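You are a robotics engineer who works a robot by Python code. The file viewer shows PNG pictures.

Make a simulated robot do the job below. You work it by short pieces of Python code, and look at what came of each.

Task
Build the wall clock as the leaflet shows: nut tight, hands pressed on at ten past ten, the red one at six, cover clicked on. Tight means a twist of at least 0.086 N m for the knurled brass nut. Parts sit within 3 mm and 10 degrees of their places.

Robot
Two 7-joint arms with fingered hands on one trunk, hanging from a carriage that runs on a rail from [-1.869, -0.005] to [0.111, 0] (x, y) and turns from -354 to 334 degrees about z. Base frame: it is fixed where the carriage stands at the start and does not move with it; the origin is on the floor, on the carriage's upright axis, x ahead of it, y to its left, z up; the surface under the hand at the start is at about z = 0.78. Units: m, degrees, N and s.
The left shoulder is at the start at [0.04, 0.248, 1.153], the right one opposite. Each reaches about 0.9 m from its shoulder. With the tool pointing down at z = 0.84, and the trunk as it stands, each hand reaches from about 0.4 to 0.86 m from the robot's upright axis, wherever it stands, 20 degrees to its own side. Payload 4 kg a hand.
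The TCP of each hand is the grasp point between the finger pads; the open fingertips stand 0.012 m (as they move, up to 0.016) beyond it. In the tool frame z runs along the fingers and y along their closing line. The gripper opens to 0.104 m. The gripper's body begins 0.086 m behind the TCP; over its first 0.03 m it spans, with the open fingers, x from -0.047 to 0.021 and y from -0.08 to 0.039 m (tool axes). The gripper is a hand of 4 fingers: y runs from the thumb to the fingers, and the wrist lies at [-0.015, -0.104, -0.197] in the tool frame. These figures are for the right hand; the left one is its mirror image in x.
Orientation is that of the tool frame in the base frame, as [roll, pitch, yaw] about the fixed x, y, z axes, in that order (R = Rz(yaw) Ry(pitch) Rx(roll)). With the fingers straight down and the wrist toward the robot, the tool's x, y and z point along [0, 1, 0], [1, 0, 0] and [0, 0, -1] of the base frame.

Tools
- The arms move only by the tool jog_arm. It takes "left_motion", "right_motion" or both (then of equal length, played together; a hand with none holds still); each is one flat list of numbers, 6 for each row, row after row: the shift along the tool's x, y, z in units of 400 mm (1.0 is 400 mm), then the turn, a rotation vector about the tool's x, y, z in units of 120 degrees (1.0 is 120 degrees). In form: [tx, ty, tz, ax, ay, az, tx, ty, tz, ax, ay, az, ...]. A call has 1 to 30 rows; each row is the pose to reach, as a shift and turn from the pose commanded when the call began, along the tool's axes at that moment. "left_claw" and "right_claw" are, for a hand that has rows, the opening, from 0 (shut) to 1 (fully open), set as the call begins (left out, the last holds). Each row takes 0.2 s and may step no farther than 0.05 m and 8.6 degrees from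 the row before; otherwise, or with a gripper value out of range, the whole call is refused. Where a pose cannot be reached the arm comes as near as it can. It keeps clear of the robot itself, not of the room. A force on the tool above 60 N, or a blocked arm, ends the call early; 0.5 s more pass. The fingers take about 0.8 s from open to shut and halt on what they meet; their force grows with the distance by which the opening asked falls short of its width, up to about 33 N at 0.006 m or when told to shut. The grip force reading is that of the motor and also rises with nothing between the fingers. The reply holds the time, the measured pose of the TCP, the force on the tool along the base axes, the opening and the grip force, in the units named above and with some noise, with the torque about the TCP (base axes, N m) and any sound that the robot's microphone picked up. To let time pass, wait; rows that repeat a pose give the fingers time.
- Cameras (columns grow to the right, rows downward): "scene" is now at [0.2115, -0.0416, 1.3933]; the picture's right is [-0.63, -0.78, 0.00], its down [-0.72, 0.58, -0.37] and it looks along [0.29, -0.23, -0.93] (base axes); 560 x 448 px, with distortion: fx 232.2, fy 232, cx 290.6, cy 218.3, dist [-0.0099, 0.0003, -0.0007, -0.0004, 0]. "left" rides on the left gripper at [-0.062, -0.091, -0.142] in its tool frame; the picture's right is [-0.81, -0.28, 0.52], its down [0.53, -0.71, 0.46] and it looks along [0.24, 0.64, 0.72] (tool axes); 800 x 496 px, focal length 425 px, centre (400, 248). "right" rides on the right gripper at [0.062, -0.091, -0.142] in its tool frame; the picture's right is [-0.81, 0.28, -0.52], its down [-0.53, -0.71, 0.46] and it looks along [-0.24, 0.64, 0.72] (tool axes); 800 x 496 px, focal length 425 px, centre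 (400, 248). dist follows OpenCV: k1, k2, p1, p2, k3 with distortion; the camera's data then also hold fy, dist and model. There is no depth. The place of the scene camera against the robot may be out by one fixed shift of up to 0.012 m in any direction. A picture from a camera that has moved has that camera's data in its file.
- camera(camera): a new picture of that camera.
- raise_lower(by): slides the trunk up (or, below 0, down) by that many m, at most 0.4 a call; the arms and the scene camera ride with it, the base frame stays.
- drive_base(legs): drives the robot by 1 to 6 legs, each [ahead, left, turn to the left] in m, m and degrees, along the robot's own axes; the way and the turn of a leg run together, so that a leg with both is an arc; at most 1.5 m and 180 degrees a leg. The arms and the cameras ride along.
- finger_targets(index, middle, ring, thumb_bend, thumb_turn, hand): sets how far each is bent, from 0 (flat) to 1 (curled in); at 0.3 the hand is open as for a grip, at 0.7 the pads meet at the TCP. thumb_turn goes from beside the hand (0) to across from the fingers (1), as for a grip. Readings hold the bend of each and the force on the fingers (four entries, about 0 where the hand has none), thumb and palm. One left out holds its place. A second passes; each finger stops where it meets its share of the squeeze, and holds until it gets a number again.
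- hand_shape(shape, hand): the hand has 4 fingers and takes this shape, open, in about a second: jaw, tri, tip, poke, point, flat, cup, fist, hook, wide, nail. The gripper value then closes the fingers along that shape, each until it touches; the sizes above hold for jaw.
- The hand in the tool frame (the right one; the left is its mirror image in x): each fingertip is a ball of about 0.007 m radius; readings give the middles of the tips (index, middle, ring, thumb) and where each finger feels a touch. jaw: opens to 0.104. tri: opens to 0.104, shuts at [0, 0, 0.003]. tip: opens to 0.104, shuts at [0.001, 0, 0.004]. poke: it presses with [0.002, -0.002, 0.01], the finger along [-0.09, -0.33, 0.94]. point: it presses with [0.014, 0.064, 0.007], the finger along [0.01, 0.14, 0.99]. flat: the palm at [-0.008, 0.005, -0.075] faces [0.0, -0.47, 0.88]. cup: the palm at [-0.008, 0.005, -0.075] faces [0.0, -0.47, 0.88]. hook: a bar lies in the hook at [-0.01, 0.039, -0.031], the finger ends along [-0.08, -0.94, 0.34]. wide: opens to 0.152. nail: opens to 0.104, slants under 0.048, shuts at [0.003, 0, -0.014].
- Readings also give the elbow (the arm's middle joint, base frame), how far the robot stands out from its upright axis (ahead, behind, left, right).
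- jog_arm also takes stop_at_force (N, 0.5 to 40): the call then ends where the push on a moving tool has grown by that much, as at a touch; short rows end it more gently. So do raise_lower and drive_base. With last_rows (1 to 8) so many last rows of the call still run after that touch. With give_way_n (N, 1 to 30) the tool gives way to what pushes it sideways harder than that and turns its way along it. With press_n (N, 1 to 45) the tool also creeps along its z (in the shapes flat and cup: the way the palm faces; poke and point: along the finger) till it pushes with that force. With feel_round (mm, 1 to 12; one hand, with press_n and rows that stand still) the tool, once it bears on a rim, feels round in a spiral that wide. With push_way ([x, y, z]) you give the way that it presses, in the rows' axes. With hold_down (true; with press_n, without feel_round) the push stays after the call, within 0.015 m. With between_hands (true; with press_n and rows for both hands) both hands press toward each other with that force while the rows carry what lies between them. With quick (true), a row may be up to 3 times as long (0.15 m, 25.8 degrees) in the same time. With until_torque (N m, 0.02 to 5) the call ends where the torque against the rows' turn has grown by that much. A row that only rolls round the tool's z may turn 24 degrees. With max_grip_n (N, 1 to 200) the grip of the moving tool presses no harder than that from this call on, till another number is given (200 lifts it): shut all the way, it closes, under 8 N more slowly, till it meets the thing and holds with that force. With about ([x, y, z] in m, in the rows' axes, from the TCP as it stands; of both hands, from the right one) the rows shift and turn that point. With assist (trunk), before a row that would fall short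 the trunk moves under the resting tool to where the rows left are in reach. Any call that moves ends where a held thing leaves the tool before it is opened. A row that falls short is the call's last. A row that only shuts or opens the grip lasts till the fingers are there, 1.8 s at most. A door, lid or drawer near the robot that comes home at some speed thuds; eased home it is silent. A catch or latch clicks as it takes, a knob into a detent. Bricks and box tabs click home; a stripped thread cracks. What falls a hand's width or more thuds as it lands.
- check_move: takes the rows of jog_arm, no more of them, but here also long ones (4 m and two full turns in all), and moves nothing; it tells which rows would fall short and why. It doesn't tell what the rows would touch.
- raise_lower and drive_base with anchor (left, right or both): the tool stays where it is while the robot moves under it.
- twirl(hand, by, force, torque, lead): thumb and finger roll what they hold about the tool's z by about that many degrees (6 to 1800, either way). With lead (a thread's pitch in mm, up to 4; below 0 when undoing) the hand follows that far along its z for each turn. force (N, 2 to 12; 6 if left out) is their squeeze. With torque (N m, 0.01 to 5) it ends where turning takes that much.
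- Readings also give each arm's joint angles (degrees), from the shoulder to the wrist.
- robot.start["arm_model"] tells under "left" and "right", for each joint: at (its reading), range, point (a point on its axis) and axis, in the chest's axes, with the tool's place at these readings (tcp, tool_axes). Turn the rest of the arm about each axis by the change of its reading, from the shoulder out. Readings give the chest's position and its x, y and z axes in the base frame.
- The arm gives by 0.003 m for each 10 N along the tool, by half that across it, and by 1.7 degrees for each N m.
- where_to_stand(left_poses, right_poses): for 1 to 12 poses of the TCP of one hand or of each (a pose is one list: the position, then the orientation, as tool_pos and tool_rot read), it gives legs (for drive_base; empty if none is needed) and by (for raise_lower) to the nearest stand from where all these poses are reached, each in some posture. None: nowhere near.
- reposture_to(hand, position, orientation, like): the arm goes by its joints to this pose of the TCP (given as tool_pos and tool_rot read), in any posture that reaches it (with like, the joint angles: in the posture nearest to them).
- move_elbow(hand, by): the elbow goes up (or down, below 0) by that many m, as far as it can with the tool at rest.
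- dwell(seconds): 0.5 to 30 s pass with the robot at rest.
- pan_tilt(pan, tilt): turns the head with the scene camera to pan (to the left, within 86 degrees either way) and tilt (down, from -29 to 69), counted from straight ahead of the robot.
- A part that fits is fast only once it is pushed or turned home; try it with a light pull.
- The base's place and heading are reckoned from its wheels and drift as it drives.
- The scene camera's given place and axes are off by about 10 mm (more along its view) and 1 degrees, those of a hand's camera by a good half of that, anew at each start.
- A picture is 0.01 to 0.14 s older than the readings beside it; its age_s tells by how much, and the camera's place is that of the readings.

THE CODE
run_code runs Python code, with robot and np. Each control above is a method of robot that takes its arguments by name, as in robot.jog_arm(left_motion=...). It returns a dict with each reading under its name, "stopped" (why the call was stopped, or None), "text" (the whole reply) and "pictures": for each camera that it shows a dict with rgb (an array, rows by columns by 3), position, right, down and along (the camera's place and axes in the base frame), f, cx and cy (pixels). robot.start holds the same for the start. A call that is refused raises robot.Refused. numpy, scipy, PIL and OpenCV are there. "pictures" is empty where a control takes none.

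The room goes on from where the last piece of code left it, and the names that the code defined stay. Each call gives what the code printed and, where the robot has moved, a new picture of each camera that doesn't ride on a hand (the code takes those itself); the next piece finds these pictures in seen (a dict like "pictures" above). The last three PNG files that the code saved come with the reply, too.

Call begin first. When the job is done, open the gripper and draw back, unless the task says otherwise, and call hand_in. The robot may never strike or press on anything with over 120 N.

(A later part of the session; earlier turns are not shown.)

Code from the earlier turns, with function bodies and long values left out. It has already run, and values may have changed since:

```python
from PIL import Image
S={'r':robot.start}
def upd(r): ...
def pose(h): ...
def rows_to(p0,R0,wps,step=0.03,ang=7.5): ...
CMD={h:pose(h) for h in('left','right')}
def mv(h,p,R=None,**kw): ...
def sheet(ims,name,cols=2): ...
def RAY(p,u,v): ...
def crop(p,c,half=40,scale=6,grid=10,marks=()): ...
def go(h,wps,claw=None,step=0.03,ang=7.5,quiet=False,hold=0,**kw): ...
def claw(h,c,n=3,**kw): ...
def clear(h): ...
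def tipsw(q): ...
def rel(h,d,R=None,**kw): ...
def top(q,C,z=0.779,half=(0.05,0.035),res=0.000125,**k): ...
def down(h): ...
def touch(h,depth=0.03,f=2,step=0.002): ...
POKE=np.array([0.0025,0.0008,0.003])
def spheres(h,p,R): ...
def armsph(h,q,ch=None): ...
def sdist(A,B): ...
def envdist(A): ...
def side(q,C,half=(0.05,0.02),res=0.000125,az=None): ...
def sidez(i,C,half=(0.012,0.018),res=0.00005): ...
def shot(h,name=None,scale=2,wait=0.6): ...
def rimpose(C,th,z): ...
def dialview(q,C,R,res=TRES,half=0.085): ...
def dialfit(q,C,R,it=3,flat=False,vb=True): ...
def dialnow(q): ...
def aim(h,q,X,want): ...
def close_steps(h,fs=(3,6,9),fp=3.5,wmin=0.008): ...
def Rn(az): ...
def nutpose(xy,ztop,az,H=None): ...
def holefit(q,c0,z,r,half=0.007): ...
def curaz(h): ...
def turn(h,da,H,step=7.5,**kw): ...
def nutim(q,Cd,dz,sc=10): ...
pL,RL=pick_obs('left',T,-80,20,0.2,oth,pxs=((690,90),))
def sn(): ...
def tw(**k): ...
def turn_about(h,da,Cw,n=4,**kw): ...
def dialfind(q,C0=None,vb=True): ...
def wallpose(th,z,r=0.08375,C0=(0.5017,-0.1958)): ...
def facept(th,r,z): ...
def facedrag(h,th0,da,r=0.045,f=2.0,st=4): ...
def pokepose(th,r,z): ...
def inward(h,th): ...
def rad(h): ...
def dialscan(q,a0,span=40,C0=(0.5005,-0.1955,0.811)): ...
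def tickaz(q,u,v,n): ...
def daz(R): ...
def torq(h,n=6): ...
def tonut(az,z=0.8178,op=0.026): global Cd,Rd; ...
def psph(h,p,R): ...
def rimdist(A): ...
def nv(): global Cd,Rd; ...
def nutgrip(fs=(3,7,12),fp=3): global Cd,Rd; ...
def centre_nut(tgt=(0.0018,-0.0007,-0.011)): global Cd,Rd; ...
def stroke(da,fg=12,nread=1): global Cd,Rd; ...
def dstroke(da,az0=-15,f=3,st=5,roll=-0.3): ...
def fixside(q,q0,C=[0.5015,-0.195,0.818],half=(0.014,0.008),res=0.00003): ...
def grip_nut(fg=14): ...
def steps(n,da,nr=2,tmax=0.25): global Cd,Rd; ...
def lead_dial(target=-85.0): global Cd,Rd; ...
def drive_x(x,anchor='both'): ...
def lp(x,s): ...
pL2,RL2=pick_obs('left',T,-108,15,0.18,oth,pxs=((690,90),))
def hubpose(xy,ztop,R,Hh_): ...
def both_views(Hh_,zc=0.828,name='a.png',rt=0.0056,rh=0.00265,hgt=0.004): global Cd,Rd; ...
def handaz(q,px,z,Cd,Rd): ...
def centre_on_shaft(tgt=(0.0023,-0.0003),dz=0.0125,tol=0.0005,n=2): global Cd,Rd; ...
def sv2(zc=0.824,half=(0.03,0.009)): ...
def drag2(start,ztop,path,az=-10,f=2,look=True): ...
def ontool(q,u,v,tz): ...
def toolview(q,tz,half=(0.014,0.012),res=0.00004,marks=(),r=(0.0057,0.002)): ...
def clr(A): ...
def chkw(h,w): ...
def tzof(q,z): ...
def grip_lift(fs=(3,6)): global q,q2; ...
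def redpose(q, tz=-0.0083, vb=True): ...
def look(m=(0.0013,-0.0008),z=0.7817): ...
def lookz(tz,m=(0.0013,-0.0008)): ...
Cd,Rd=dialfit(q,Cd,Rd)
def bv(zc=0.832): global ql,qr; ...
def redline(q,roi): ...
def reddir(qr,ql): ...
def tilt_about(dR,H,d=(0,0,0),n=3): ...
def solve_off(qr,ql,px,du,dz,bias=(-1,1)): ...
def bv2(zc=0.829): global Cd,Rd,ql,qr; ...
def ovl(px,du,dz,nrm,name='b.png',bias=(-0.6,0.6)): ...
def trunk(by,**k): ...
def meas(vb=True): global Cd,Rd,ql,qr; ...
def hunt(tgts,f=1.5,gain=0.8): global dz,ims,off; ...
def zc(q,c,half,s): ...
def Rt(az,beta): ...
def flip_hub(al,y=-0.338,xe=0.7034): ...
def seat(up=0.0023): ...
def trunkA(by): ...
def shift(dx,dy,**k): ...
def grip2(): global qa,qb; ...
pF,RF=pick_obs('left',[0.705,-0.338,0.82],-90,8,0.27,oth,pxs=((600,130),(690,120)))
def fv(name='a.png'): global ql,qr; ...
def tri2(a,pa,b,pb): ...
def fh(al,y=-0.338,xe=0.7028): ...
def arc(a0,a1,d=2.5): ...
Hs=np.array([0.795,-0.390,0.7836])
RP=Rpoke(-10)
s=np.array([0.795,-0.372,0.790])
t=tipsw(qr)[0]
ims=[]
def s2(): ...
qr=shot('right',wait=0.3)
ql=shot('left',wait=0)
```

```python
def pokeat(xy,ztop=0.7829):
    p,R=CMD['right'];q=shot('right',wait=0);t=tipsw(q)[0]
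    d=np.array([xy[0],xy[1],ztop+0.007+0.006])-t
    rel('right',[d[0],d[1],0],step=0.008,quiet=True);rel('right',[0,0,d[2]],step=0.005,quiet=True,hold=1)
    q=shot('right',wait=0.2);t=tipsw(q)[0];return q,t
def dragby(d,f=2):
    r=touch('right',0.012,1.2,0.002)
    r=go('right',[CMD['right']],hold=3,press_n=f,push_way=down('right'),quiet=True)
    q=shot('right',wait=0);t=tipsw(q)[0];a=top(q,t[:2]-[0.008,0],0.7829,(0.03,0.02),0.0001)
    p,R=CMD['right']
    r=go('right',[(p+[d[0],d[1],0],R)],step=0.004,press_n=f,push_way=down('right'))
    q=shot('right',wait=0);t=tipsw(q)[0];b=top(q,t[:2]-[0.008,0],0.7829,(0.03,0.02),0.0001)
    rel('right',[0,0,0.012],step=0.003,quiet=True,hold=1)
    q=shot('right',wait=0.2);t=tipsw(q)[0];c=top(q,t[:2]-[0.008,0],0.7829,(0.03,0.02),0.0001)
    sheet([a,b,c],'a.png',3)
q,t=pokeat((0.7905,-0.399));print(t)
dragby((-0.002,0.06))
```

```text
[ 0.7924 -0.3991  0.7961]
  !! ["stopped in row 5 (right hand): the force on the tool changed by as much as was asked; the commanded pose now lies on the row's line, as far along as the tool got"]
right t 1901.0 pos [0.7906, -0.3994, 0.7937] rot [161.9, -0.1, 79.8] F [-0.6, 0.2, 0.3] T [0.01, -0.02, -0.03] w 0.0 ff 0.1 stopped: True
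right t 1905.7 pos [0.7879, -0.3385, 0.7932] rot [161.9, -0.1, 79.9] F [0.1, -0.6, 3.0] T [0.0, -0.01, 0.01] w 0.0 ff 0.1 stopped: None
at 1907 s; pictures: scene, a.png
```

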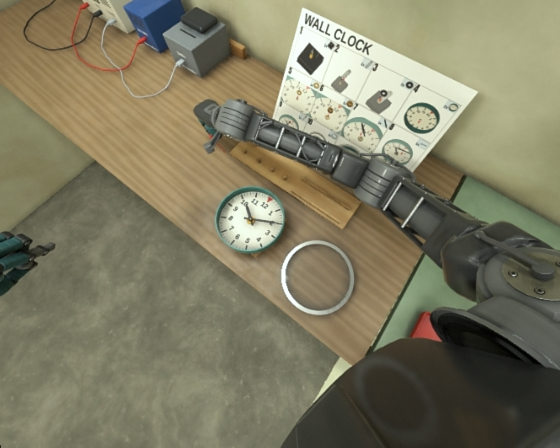

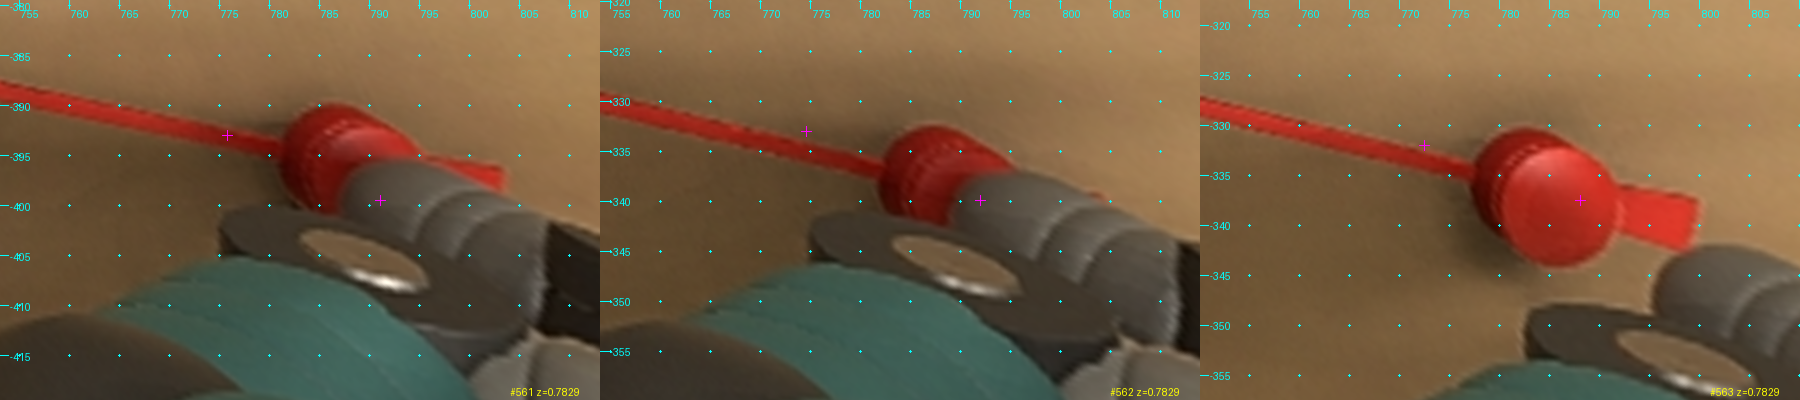

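```python
q,t=pokeat((0.7868,-0.3393));print(t)
dragby((-0.05,0.06))
```

```text
[ 0.788  -0.3395  0.7939]
  !! ["stopped in row 4 (right hand): the force on the tool changed by as much as was asked; the commanded pose now lies on the row's line, as far along as the tool got"]
right t 1910.8 pos [0.7876, -0.3401, 0.7947] rot [162.1, 0.1, 79.8] F [-0.4, 0.8, 1.0] T [0.04, 0.01, -0.01] w 0.0 ff 0.1 stopped: True
right t 1916.4 pos [0.7366, -0.2813, 0.7944] rot [162.1, 0.0, 79.9] F [-0.1, -0.5, 3.5] T [0.02, -0.04, 0.0] w 0.0 ff 0.0 stopped: None
at 1918 s; pictures: scene, a.png
```

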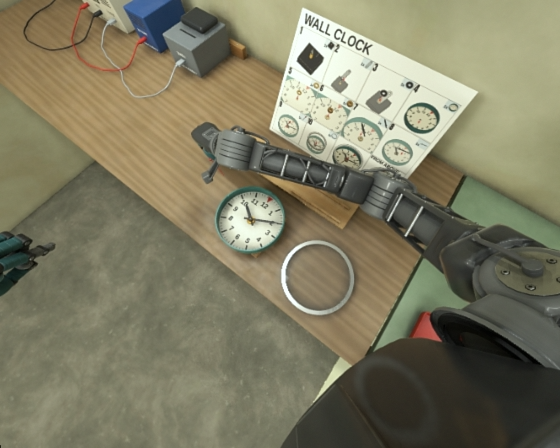

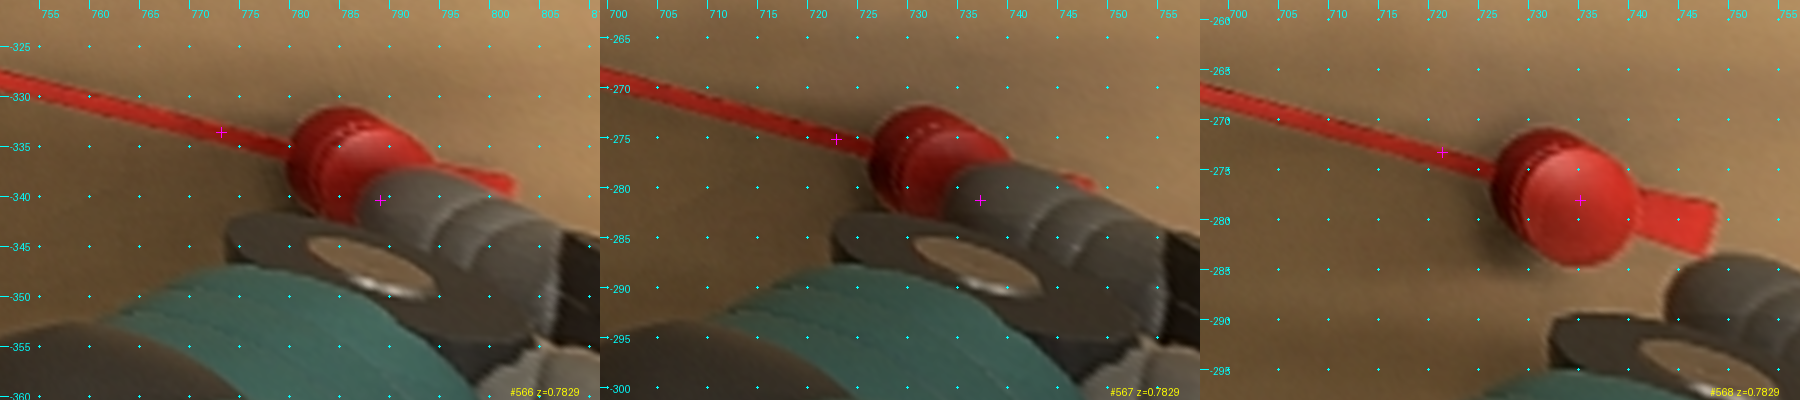

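```python
print(envdist(psph('right',np.array([0.683,-0.244,0.79])-RP@POKE,RP)[1:]),rimdist(psph('right',np.array([0.683,-0.244,0.79])-RP@POKE,RP)))
q,t=pokeat((0.7368,-0.2797));print(t)
dragby((-0.052,0.035))
rel('right',[0,0,0.04],step=0.01,quiet=True)
p,R=CMD['right']
go('right',[(np.array([0.683,-0.244,0.85]),Rn(20)),(np.array([0.683,-0.244,0.83]),Rn(74))],step=0.02);clear('right')
r=upd(robot.hand_shape(shape='nail',hand='right'));CMD['right']=pose('right')
r=claw('right',0.13,3)
q=shot('right',wait=0.3)
top(q,[0.655,-0.238],0.7829,(0.055,0.03),0.0001).save('b.png')
```

```text
0.021673005071100128 0.022924749111950193
[ 0.7369 -0.2801  0.7945]
  !! ["stopped in row 4 (right hand): the force on the tool changed by as much as was asked; the commanded pose now lies on the row's line, as far along as the tool got"]
right t 1921.2 pos [0.7382, -0.2828, 0.7932] rot [161.9, 0.0, 79.9] F [0.1, 0.0, 1.2] T [-0.02, 0.03, 0.0] w 0.0 ff 0.1 stopped: True
right t 1926.1 pos [0.6876, -0.2478, 0.7921] rot [162.0, 0.0, 79.8] F [0.3, 0.0, 2.5] T [0.04, -0.04, -0.02] w 0.0 ff 0.1 stopped: None
right t 1932.0 pos [0.6833, -0.2429, 0.8303] rot [178.0, 0.0, 164.3] F [-0.7, 0.3, -0.3] T [0.01, 0.0, 0.02] w 0.0 ff 0.0 stopped: None
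right q [56.3, 21.6, -41.5, 68.2, 80.3, -84.8, -58.0] elbow [ 0.325 -0.412  0.952] leaflet dist 0.150 min z 0.952
at 1936 s; pictures: scene, a.png, b.png
```

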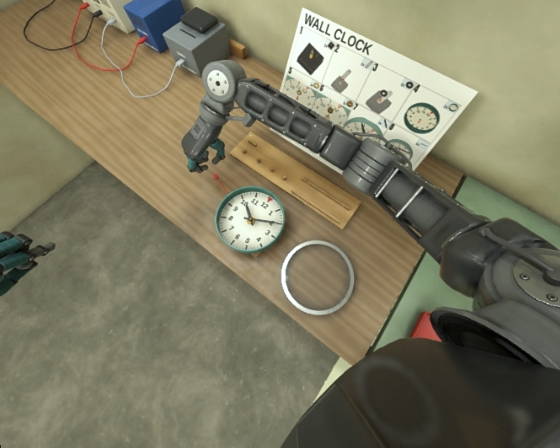

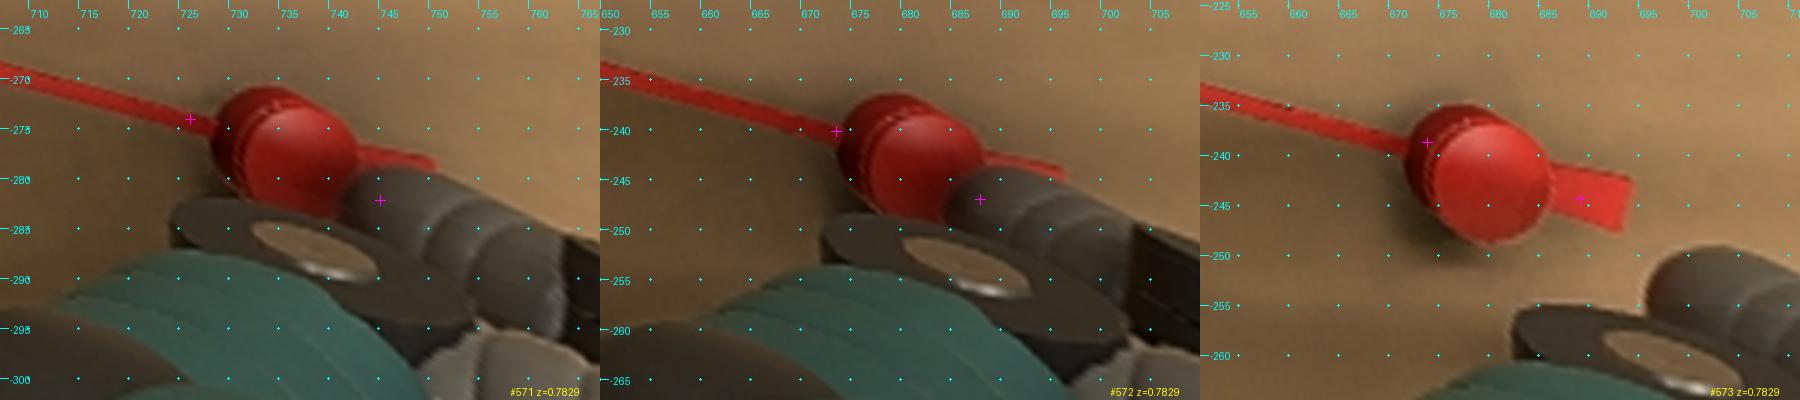

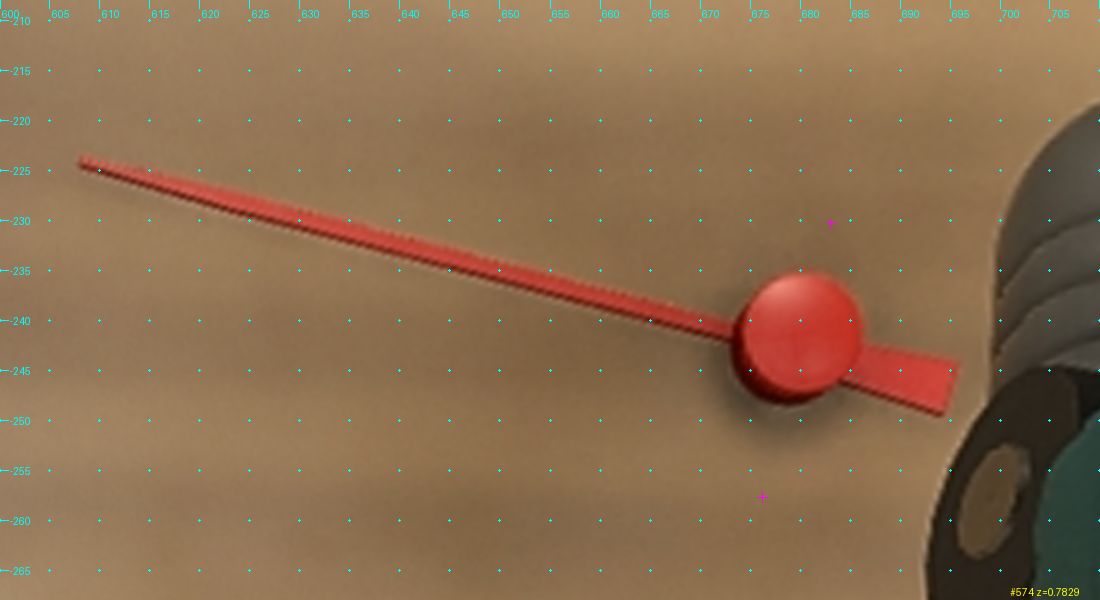

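```python
Rg=Rn(76);pg,_=hubpose((0.6802,-0.241),0.7829,Rg,np.array([0.0015,-0.0012,-0.0095]))
mv('right',pg+[0,0,0.02],Rg,step=0.01,quiet=True)
mv('right',pg+[0,0,0.0055],Rg,step=0.004,hold=1);clear('right')
q,a=look(m=(0.0015,-0.0012),z=0.7829);a.save('a.png')
```

```text
right t 1938.7 pos [0.6822, -0.2403, 0.7796] rot [178.3, -0.1, 166.2] F [-0.7, 0.4, 0.7] T [0.01, 0.01, 0.0] w 0.0143 ff 0.0 stopped: None
right q [54.0, 20.4, -44.0, 63.8, 80.6, -81.3, -63.9] elbow [ 0.323 -0.404  0.939] leaflet dist 0.148 min z 0.939
tz -0.0046 ptr angle in tool 0.8 y@4mm -3.1 xmax 74.4 n 2747
at 1939 s; pictures: scene, a.png
```

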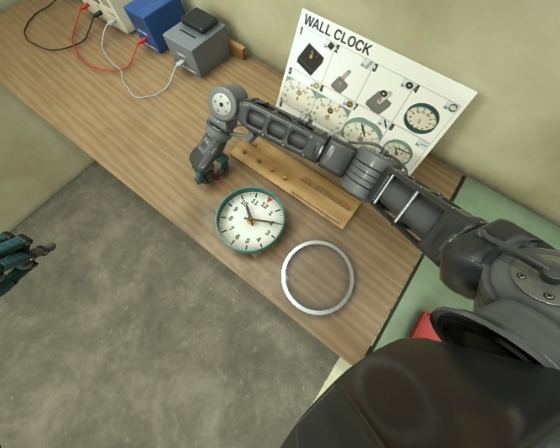

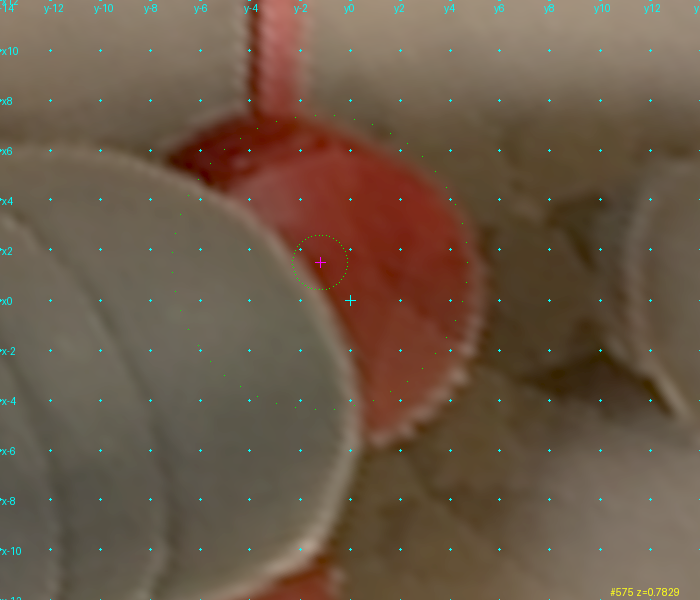

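```python
shift(-1.3,0.4)
r=touch('right',0.014,1.5,0.002)
r=go('right',[CMD['right']],hold=4,press_n=2)
qa,a=lookz(-0.0095,(0.0015,-0.0012))
r=rel('right',[0,0,0.0034],hold=2)
qb,b=lookz(-0.0075,(0.0015,-0.0012))
sheet([a,b],'a.png',2)
```

```text
!! ["stopped in row 5 (right hand): the force on the tool changed by as much as was asked; the commanded pose now lies on the row's line, as far along as the tool got"]
right t 1941.2 pos [0.6813, -0.2419, 0.7726] rot [178.2, -0.3, 166.1] F [1.1, 1.1, 0.1] T [-0.01, 0.01, 0.0] w 0.0143 ff 0.1 stopped: True
right t 1942.4 pos [0.6815, -0.242, 0.7726] rot [178.4, -0.1, 166.0] F [0.2, -0.1, 2.7] T [-0.04, -0.01, 0.0] w 0.0143 ff 0.1 stopped: None
ptr angle in tool 0.6 y@4mm -1.7 xmax 76.0 n 2852
right t 1943.6 pos [0.682, -0.2418, 0.7749] rot [178.4, -0.2, 166.0] F [-0.3, 0.3, 0.3] T [-0.01, -0.01, 0.01] w 0.0143 ff 0.1 stopped: None
ptr angle in tool 0.7 y@4mm -1.8 xmax 76.0 n 2787
at 1944 s; pictures: scene, a.png
```

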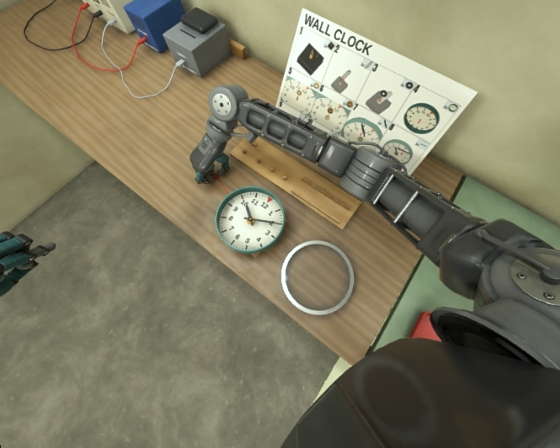

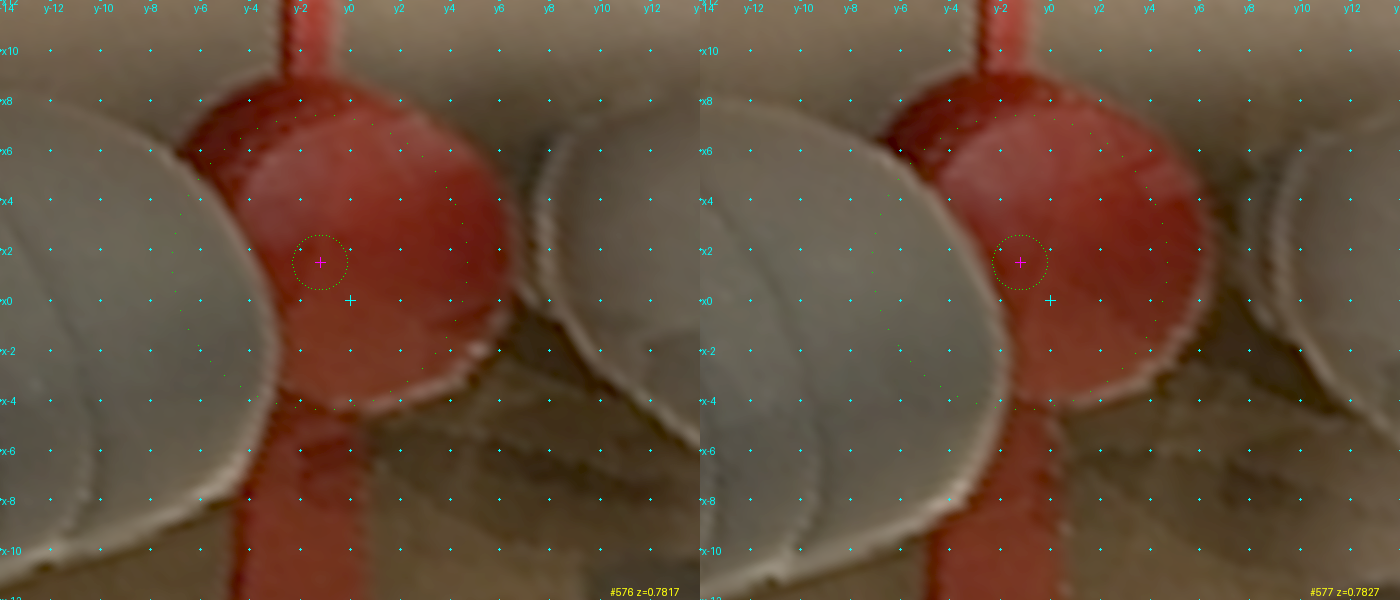

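```python
grip2()
print(S['r'].get('right_touch'))
```

```text
w 0.0062 [2.6, 0.1, 0.0, 0.0, 2.6, 0.1] [0.02, 0.17, 0.5]
w 0.0055 [5.8, 0.1, 0.0, 0.0, 5.7, 0.0] [0.0, 0.11, 1.19]
ptr angle in tool 1.5 y@4mm -4.3 xmax 76.6 n 2876
0.0054 [4.9, 0.0, 0.0, 0.1, 4.9, 0.1]
ptr angle in tool 2.8 y@4mm -4.4 xmax 76.8 n 2962
[[0.0034, 0.0045, -0.0071], None, None, [0.0041, -0.0085, -0.0065]]
at 1953 s; pictures: scene, a.png
```

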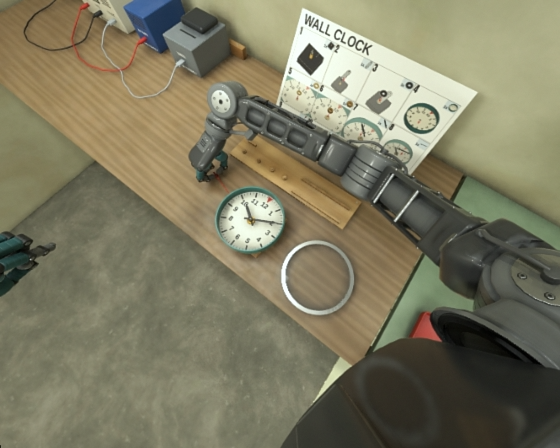

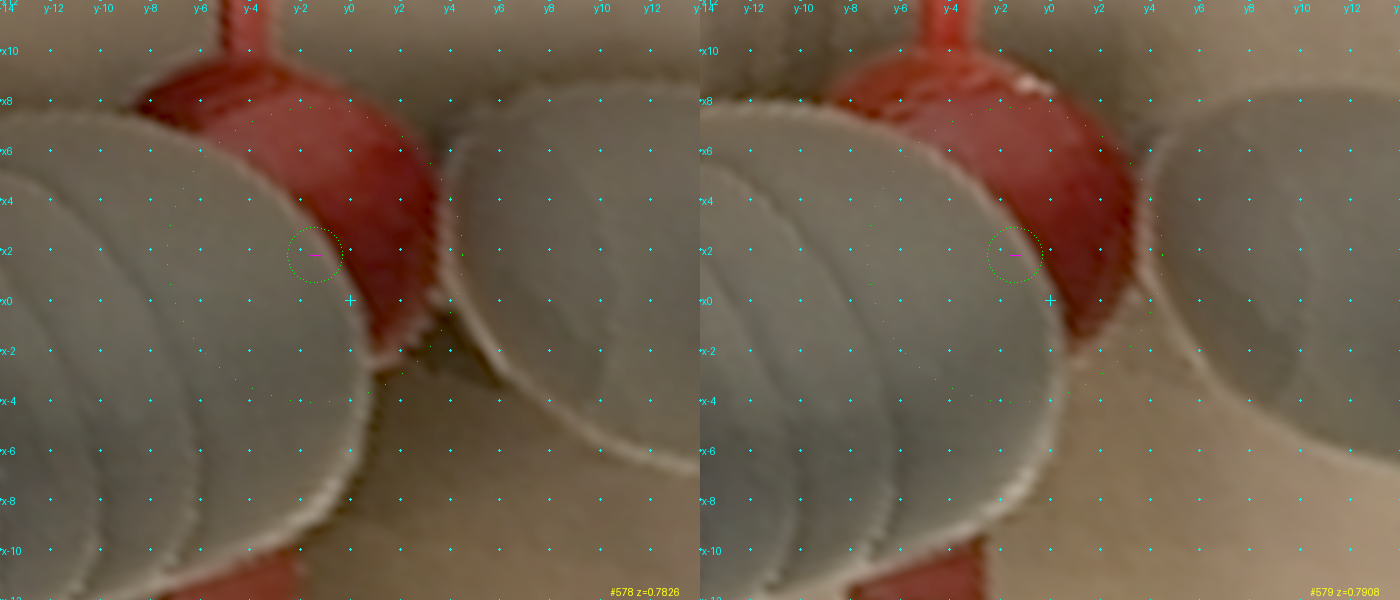

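```python
Hr=np.array([0.0027,-0.002,-0.007])
rel('right',[0,0,0.006],step=0.003,quiet=True)
r=turn('right',2.5-curaz('right'),Hr,step=4.6);assert not r['stopped']
rel('right',[0,0,0.02],step=0.005,quiet=True)
r=trunk(0.045);assert not r['stopped']
for h in('left','right'):CMD[h]=pose(h)
print(CMD['right'][0],r['right_finger forces'])
assert CMD['right'][0][2]>0.85
drive_x(-0.013,anchor=None)
Rpl=Rn(2.5)
pt,_=hubpose((0.5017,-0.196),0.858,Rpl,Hr)
r=mv('right',pt,Rpl,step=0.008);clear('right')
q,b=lookz(-0.007,(0.0027,-0.002));Cd,Rd=dialfit(q,Cd,Rd);print(r['right_finger forces'])
sheet([b,Image.fromarray(q['rgb'])],'a.png',2)
p,R=CMD['right'];qr_=np.array(S['r']['right_joint angles'])
oth=[spheres('right',p,R),spheres('right',p-[0,0,0.032],R),armsph('right',qr_)]
for nm,(a,b) in dict(pL=(pL,RL),pL2=(pL2+[0.002,0,0],RL2)).items():
    A=spheres('left',a,b);print(nm,envdist(A),[round(sdist(A,o),3) for o in oth])
```

```text
right t 1957.7 pos [0.6812, -0.2456, 0.7907] rot [178.5, -0.4, 92.9] F [0.4, 0.9, -1.0] T [-0.02, 0.03, 0.01] w 0.0054 ff 6.3 stopped: None
None [0.6811, -0.2452, 0.8547] [-0.4, -0.5, -0.6] []
[ 0.6811 -0.2452  0.8547] [5.0, 0.0, 0.1, 0.0, 4.9, 0.0]
[-0.0115, 0.0023, -13.8] None
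left t 1961.8 pos [0.5851, 0.0891, 1.0145] rot [136.9, -18.7, 2.0] F [-0.2, 0.5, 0.1] T [0.02, -0.03, 0.02] w 0.0003 ff 0.1 stopped: None
right t 1961.8 pos [0.564, -0.2472, 0.8554] rot [178.5, -0.5, 92.9] F [-0.1, -0.3, -0.2] T [0.0, -0.01, -0.03] w 0.0054 ff 6.2 stopped: None
right t 1964.9 pos [0.5049, -0.199, 0.8517] rot [178.2, 0.0, 92.5] F [0.2, -0.2, -0.3] T [0.01, -0.01, 0.02] w 0.0054 ff 5.7 stopped: None
right q [37.3, 26.3, -45.4, 109.6, 24.4, -82.4, 35.5] elbow [ 0.133 -0.418  0.924] leaflet dist 0.166 min z 0.924
ptr angle in tool 3.5 y@4mm -4.7 xmax 76.8 n 2779
dial [ 0.5025 -0.1955  0.8095] 12 at az -89.8 normal [-0.31  0.3 ] n 7 rms 0.07
[5.0, 0.0, 0.1, 0.1, 4.9, 0.0]
pL 0.04677441998630329 [np.float64(0.05), np.float64(0.057), np.float64(0.223)]
pL2 0.0420547876860579 [np.float64(0.03), np.float64(0.04), np.float64(0.214)]
at 1965 s; pictures: scene, a.png
```

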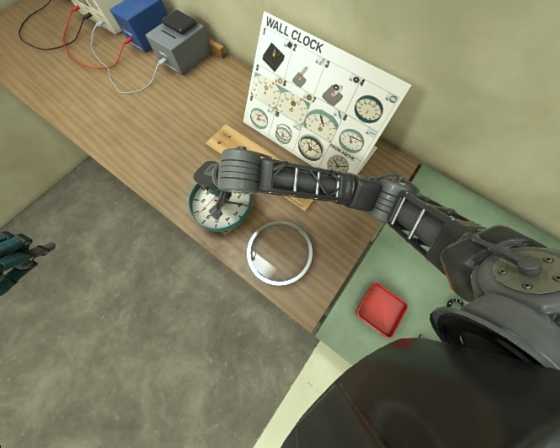

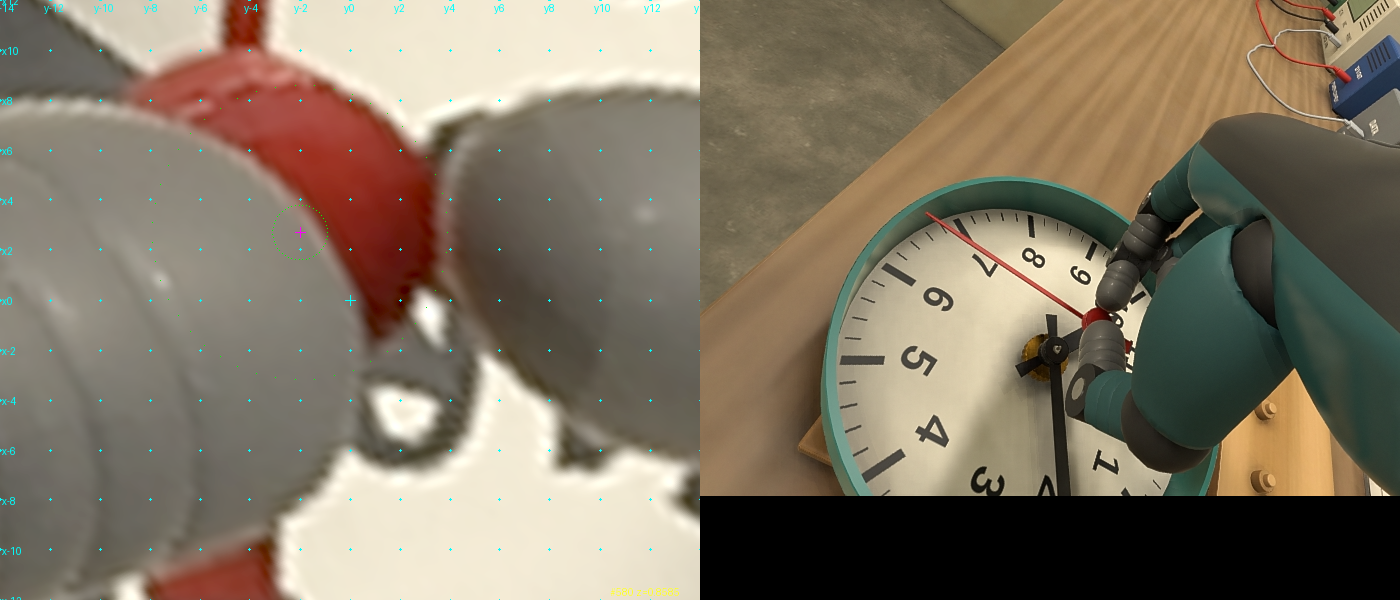

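```python
rel('right',[0,0,-0.016],step=0.003)
p0,R0=CMD['left']
wp=[(np.array([0.665,-0.08,0.93]),RL2),(np.array([0.665,-0.16,0.885]),RL2),(pL2+[0.004,0,0],RL2)]
rows=rows_to(p0,R0,wp,0.02,7)
print(min(min(sdist(spheres('left',a,b),o) for o in oth) for a,b in rows),min(envdist(spheres('left',a,b)) for a,b in rows))
r=go('left',wp,step=0.02)
def reddir(qr,ql):
    n=[]
    def line(q,roi):
        im=q['rgb'].astype(float);w_=(im[...,0]>1.5*np.maximum(im[...,1],im[...,2])+10)&(im[...,1]<1.35*im[...,2]+10)
        u0,u1,v0,v1=roi;v,u=np.nonzero(w_[v0:v1,u0:u1]);X=np.c_[u+u0,v+v0].astype(float)
        for k in range(3):
            m=X.mean(0);d=np.linalg.svd(X-m,full_matrices=False)[2];e=np.abs((X-m)@d[1]);X=X[e<max(3,2.5*np.median(e))]
        return m-40*d[0],m+40*d[0]
    for q,roi in((qr,(195,375,190,330)),(ql,(700,798,0,110))):
        a,b=line(q,roi);n.append(np.cross(RAY(q,*a)[1],RAY(q,*b)[1]))
    d=np.cross(*n);d/=np.linalg.norm(d);d*=np.sign(d[1])
    az,el=np.degrees(np.arctan2(d[1],d[0])),np.degrees(np.arcsin(d[2]));print('red az %.1f el %.1f'%(az,el));return d,az,el
bv2(0.832)
```

```text
right t 1967.0 pos [0.5057, -0.1993, 0.8359] rot [178.3, 0.0, 92.5] F [0.1, -0.4, -0.3] T [-0.04, -0.01, -0.01] w 0.0054 ff 5.4 stopped: None
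0.03100763925693528 0.043915344527587705
left t 1971.7 pos [0.6386, -0.1905, 0.8563] rot [136.8, -18.7, 2.5] F [-0.4, 0.7, 0.5] T [0.02, 0.02, 0.01] w 0.0003 ff 0.0 stopped: None
dial [ 0.5025 -0.1948  0.8092] 12 at az -89.8 normal [-0.37  0.23] n 6 rms 0.08
pin px [380.3799 332.4114] 0.0054 [5.5, 0.1, 0.0, 0.0, 5.4, 0.0]
red az 86.0 el 0.5
at 1972 s; pictures: scene, a.png
```

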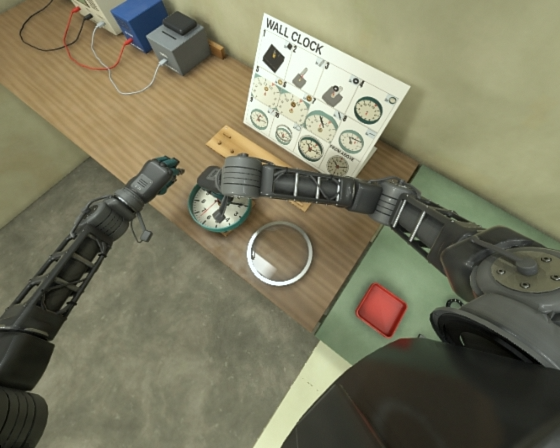

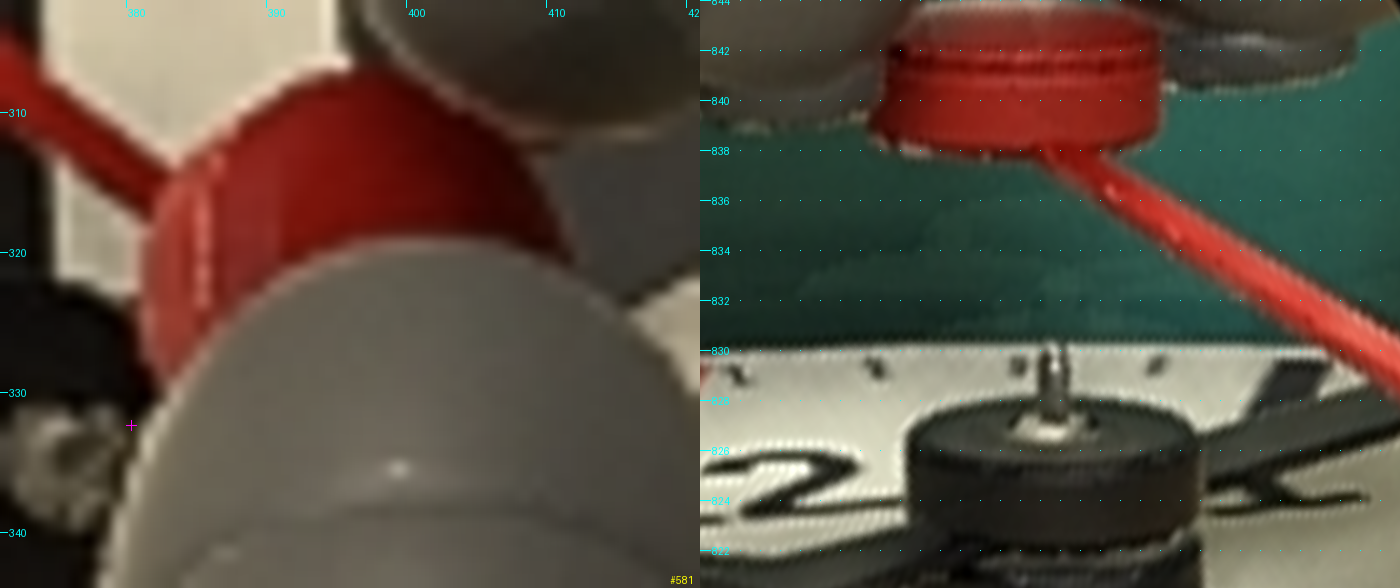

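```python
bo=ovl((399.5,321.3),(1016-1054)*4e-5,(342-16)*4e-5,(0,0,1),bias=(-1,0.7))
turn('right',3,Hr,quiet=True)
rel('right',[-bo[0],-bo[1],-0.005],step=0.0015,hold=2)
bv2(0.829)
```

```text
off mm [ 1.1188 -1.3769 12.8743] res [ 0.02 -0.01  0.02 -0.01]
bottom hole off [ 1.1188 -1.3769  7.8743]
right t 1974.0 pos [0.5042, -0.1973, 0.8298] rot [178.1, 0.0, 95.7] F [-0.6, 0.1, -0.3] T [-0.03, 0.0, 0.02] w 0.0054 ff 6.5 stopped: None
dial [ 0.5023 -0.1953  0.8089] 12 at az -89.9 normal [-0.21  0.37] n 6 rms 0.06
pin px [390.7438 327.3041] 0.0054 [5.5, 0.0, 0.0, 0.1, 5.4, 0.0]
red az 89.4 el 0.5
at 1975 s; pictures: scene, b.png, a.png
```

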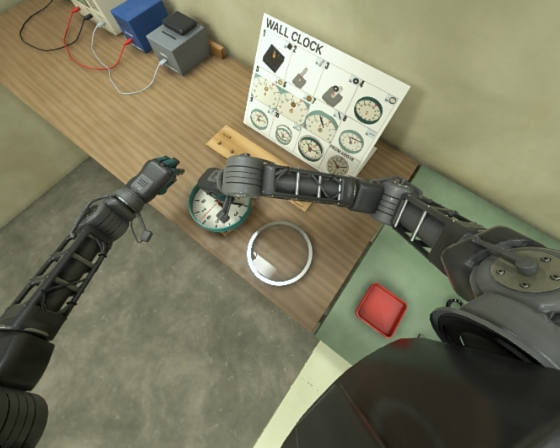

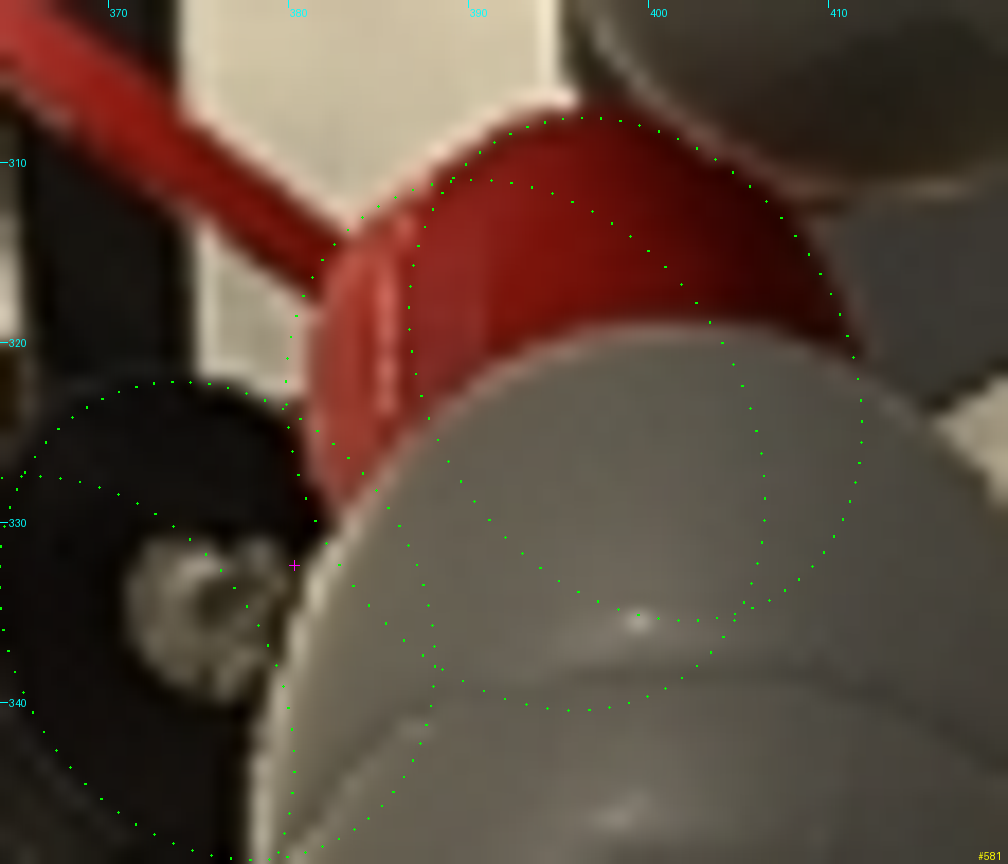

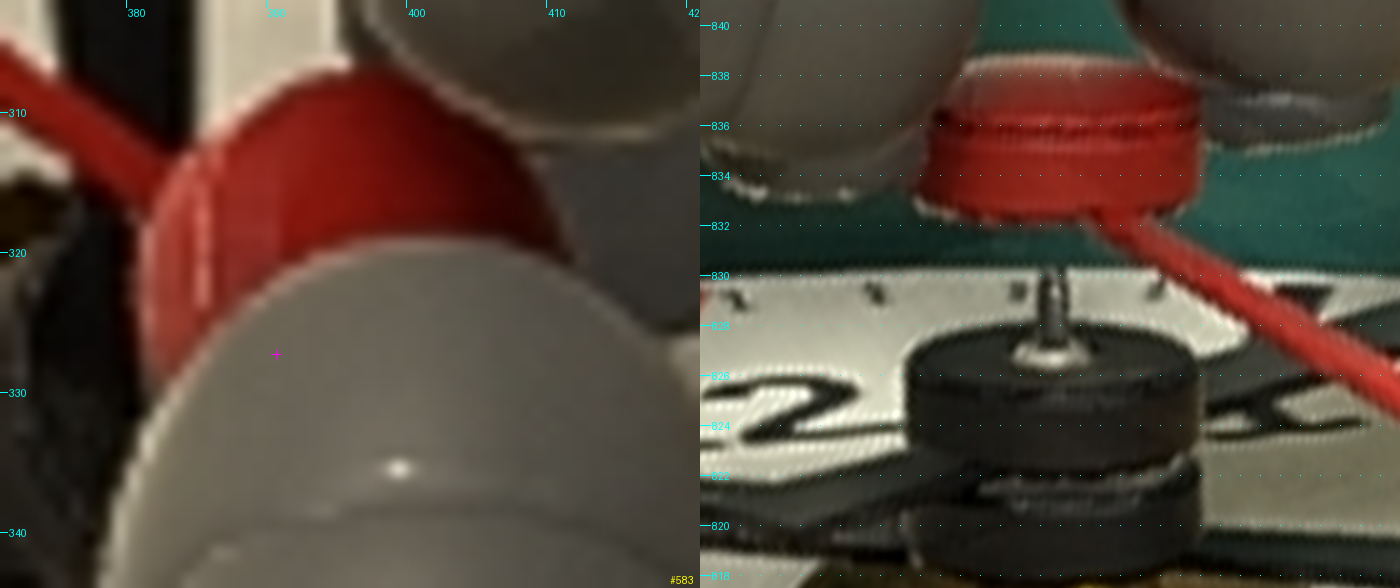

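```python
qL0=ql
import io,contextlib
def meas(vb=True):
    global qr,ql,Cd,Rd
    qr=shot('right',wait=0.2);ql=shot('left',wait=0)
    Cd,Rd=dialfit(qr,Cd,Rd,vb=False)
    I=fixside(ql,qL0,C=[0.5015,-0.195,0.829],half=(0.014,0.012),res=0.00004);im=np.asarray(I).astype(float)
    m=(im[...,0]>1.6*im[...,1])&(im[...,0]>1.6*im[...,2])&(im[...,0]>65)
    m[:,:120]=False
    col=m[:,290:340].mean(1)>0.5;vb_=np.nonzero(col)[0].max()
    re=np.median([np.nonzero(m[v,:560])[0].max() for v in range(vb_-85,vb_-50)])
    du=(re-146-353)*4e-5;dz=(267-(vb_-144))*4e-5
    with contextlib.redirect_stdout(io.StringIO()): off,X0=solve_off(qr,ql,(399.9,321.3),du,dz,(-1,0.7))
    if vb:print('du %.2f dz %.2f'%(du*1e3,dz*1e3),'off',(off*1e3).round(2),'w',S['r']['right_grip_width'])
    return off,dz,I
off,dz,I=meas()
hunt([(0,0)],f=1.3)
bv2()
```

```text
du -0.12 dz 7.52 off [ 0.09 -0.14  7.51] w 0.0054
(0, 0) [0.01, 0.21, 0.46] None ['heard: snap']
du 0.00 dz 1.72 off [0.11 0.42 1.79] w 0.0057
red az 89.3 el -0.1
dial [ 0.5025 -0.1958  0.8099] 12 at az -89.9 normal [-0.32  0.23] n 6 rms 0.06
pin px [399.3309 323.0327] 0.0056 [6.4, 0.1, 0.1, 0.1, 6.1, 0.0]
red az 89.3 el -0.2
at 1979 s; pictures: scene, b.png, a.png
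```

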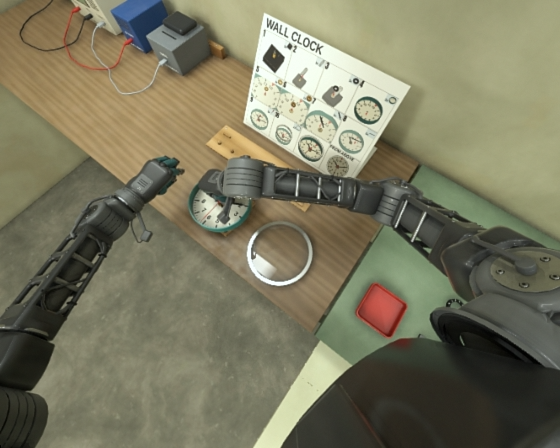

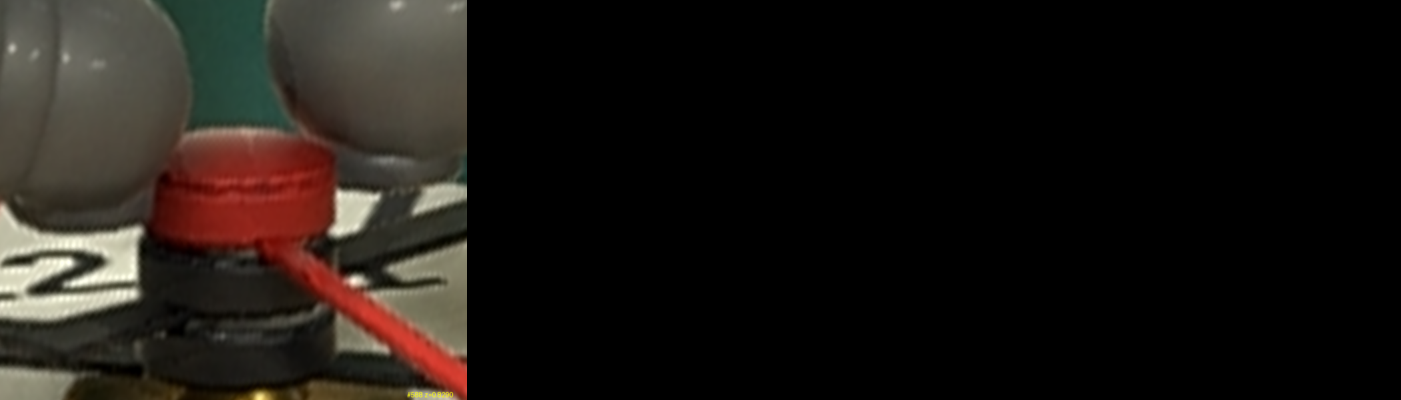

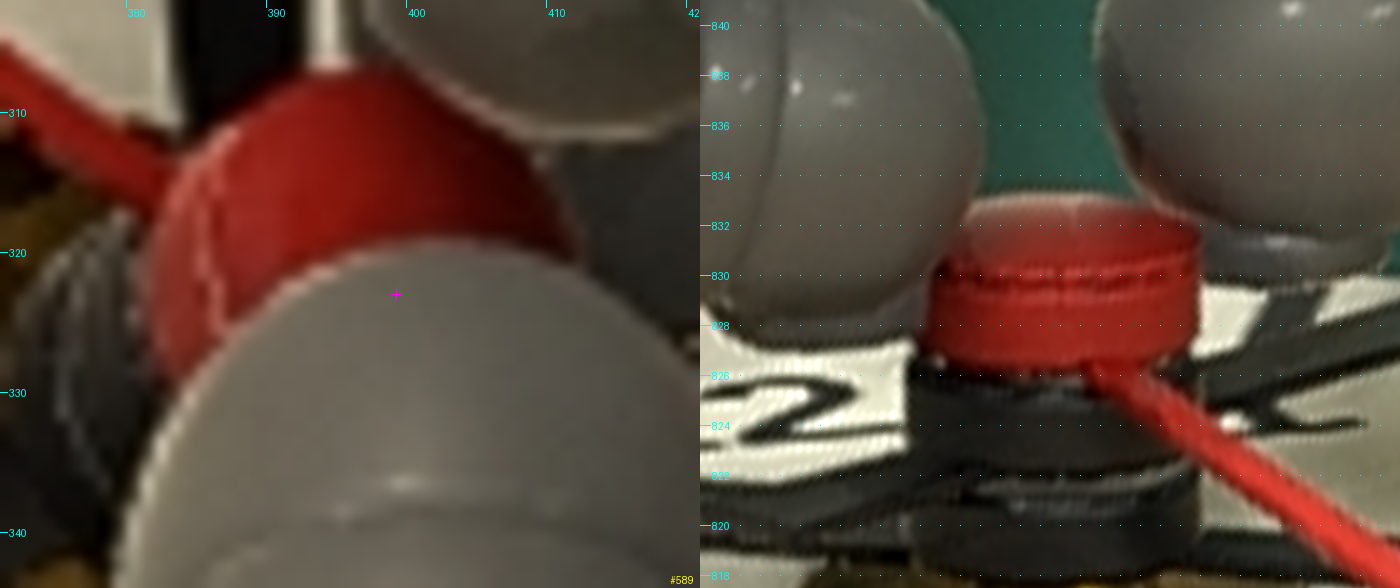

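```python
r=go('right',[CMD['right']],hold=5,press_n=3)
rel('right',[0,0,0.0007],quiet=True)
r=claw('right',0.13,4);print(r['right_grip_width'],r['right_finger forces'])
r=rel('right',[0,0,0.008],step=0.002,quiet=True)
r=rel('right',[0,0,0.035],step=0.008,quiet=True)
ql=shot('left',wait=0.3)
sidez(ql,[0.5015,-0.195,0.826],(0.035,0.012),0.00005).save('b.png')
go('left',[(np.array([0.665,-0.15,0.90]),RL2),(np.array([0.663,0.06,0.95]),RL2)],step=0.025,quiet=True)
mv('right',np.array([0.485,-0.255,0.90]),Rn(-45),step=0.015);clear('right')
q=shot('right',wait=0.4);Cd,Rd=dialfit(q,Cd,Rd);qdone2=q
Image.fromarray(q['rgb']).save('a.png')
```

```text
right t 1980.2 pos [0.5048, -0.1977, 0.8247] rot [178.1, 0.0, 95.7] F [0.5, 1.1, 4.3] T [-0.02, 0.04, -0.01] w 0.006 ff 6.4 stopped: None
0.0134 [0.0, 0.0, 0.0, 0.1, 0.0, 0.1]
right t 1989.9 pos [0.4845, -0.2552, 0.8978] rot [178.3, 0.1, 44.5] F [0.4, 0.0, 0.1] T [0.0, 0.0, 0.0] w 0.0134 ff 0.0 stopped: None
right q [39.9, 19.3, -43.1, 110.6, 3.9, -114.5, 68.4] elbow [ 0.162 -0.388  0.925] leaflet dist 0.172 min z 0.925
dial [ 0.5008 -0.1963  0.8095] 12 at az -89.0 normal [-0.38  0.17] n 8 rms 0.08
at 1990 s; pictures: scene, b.png, a.png
```

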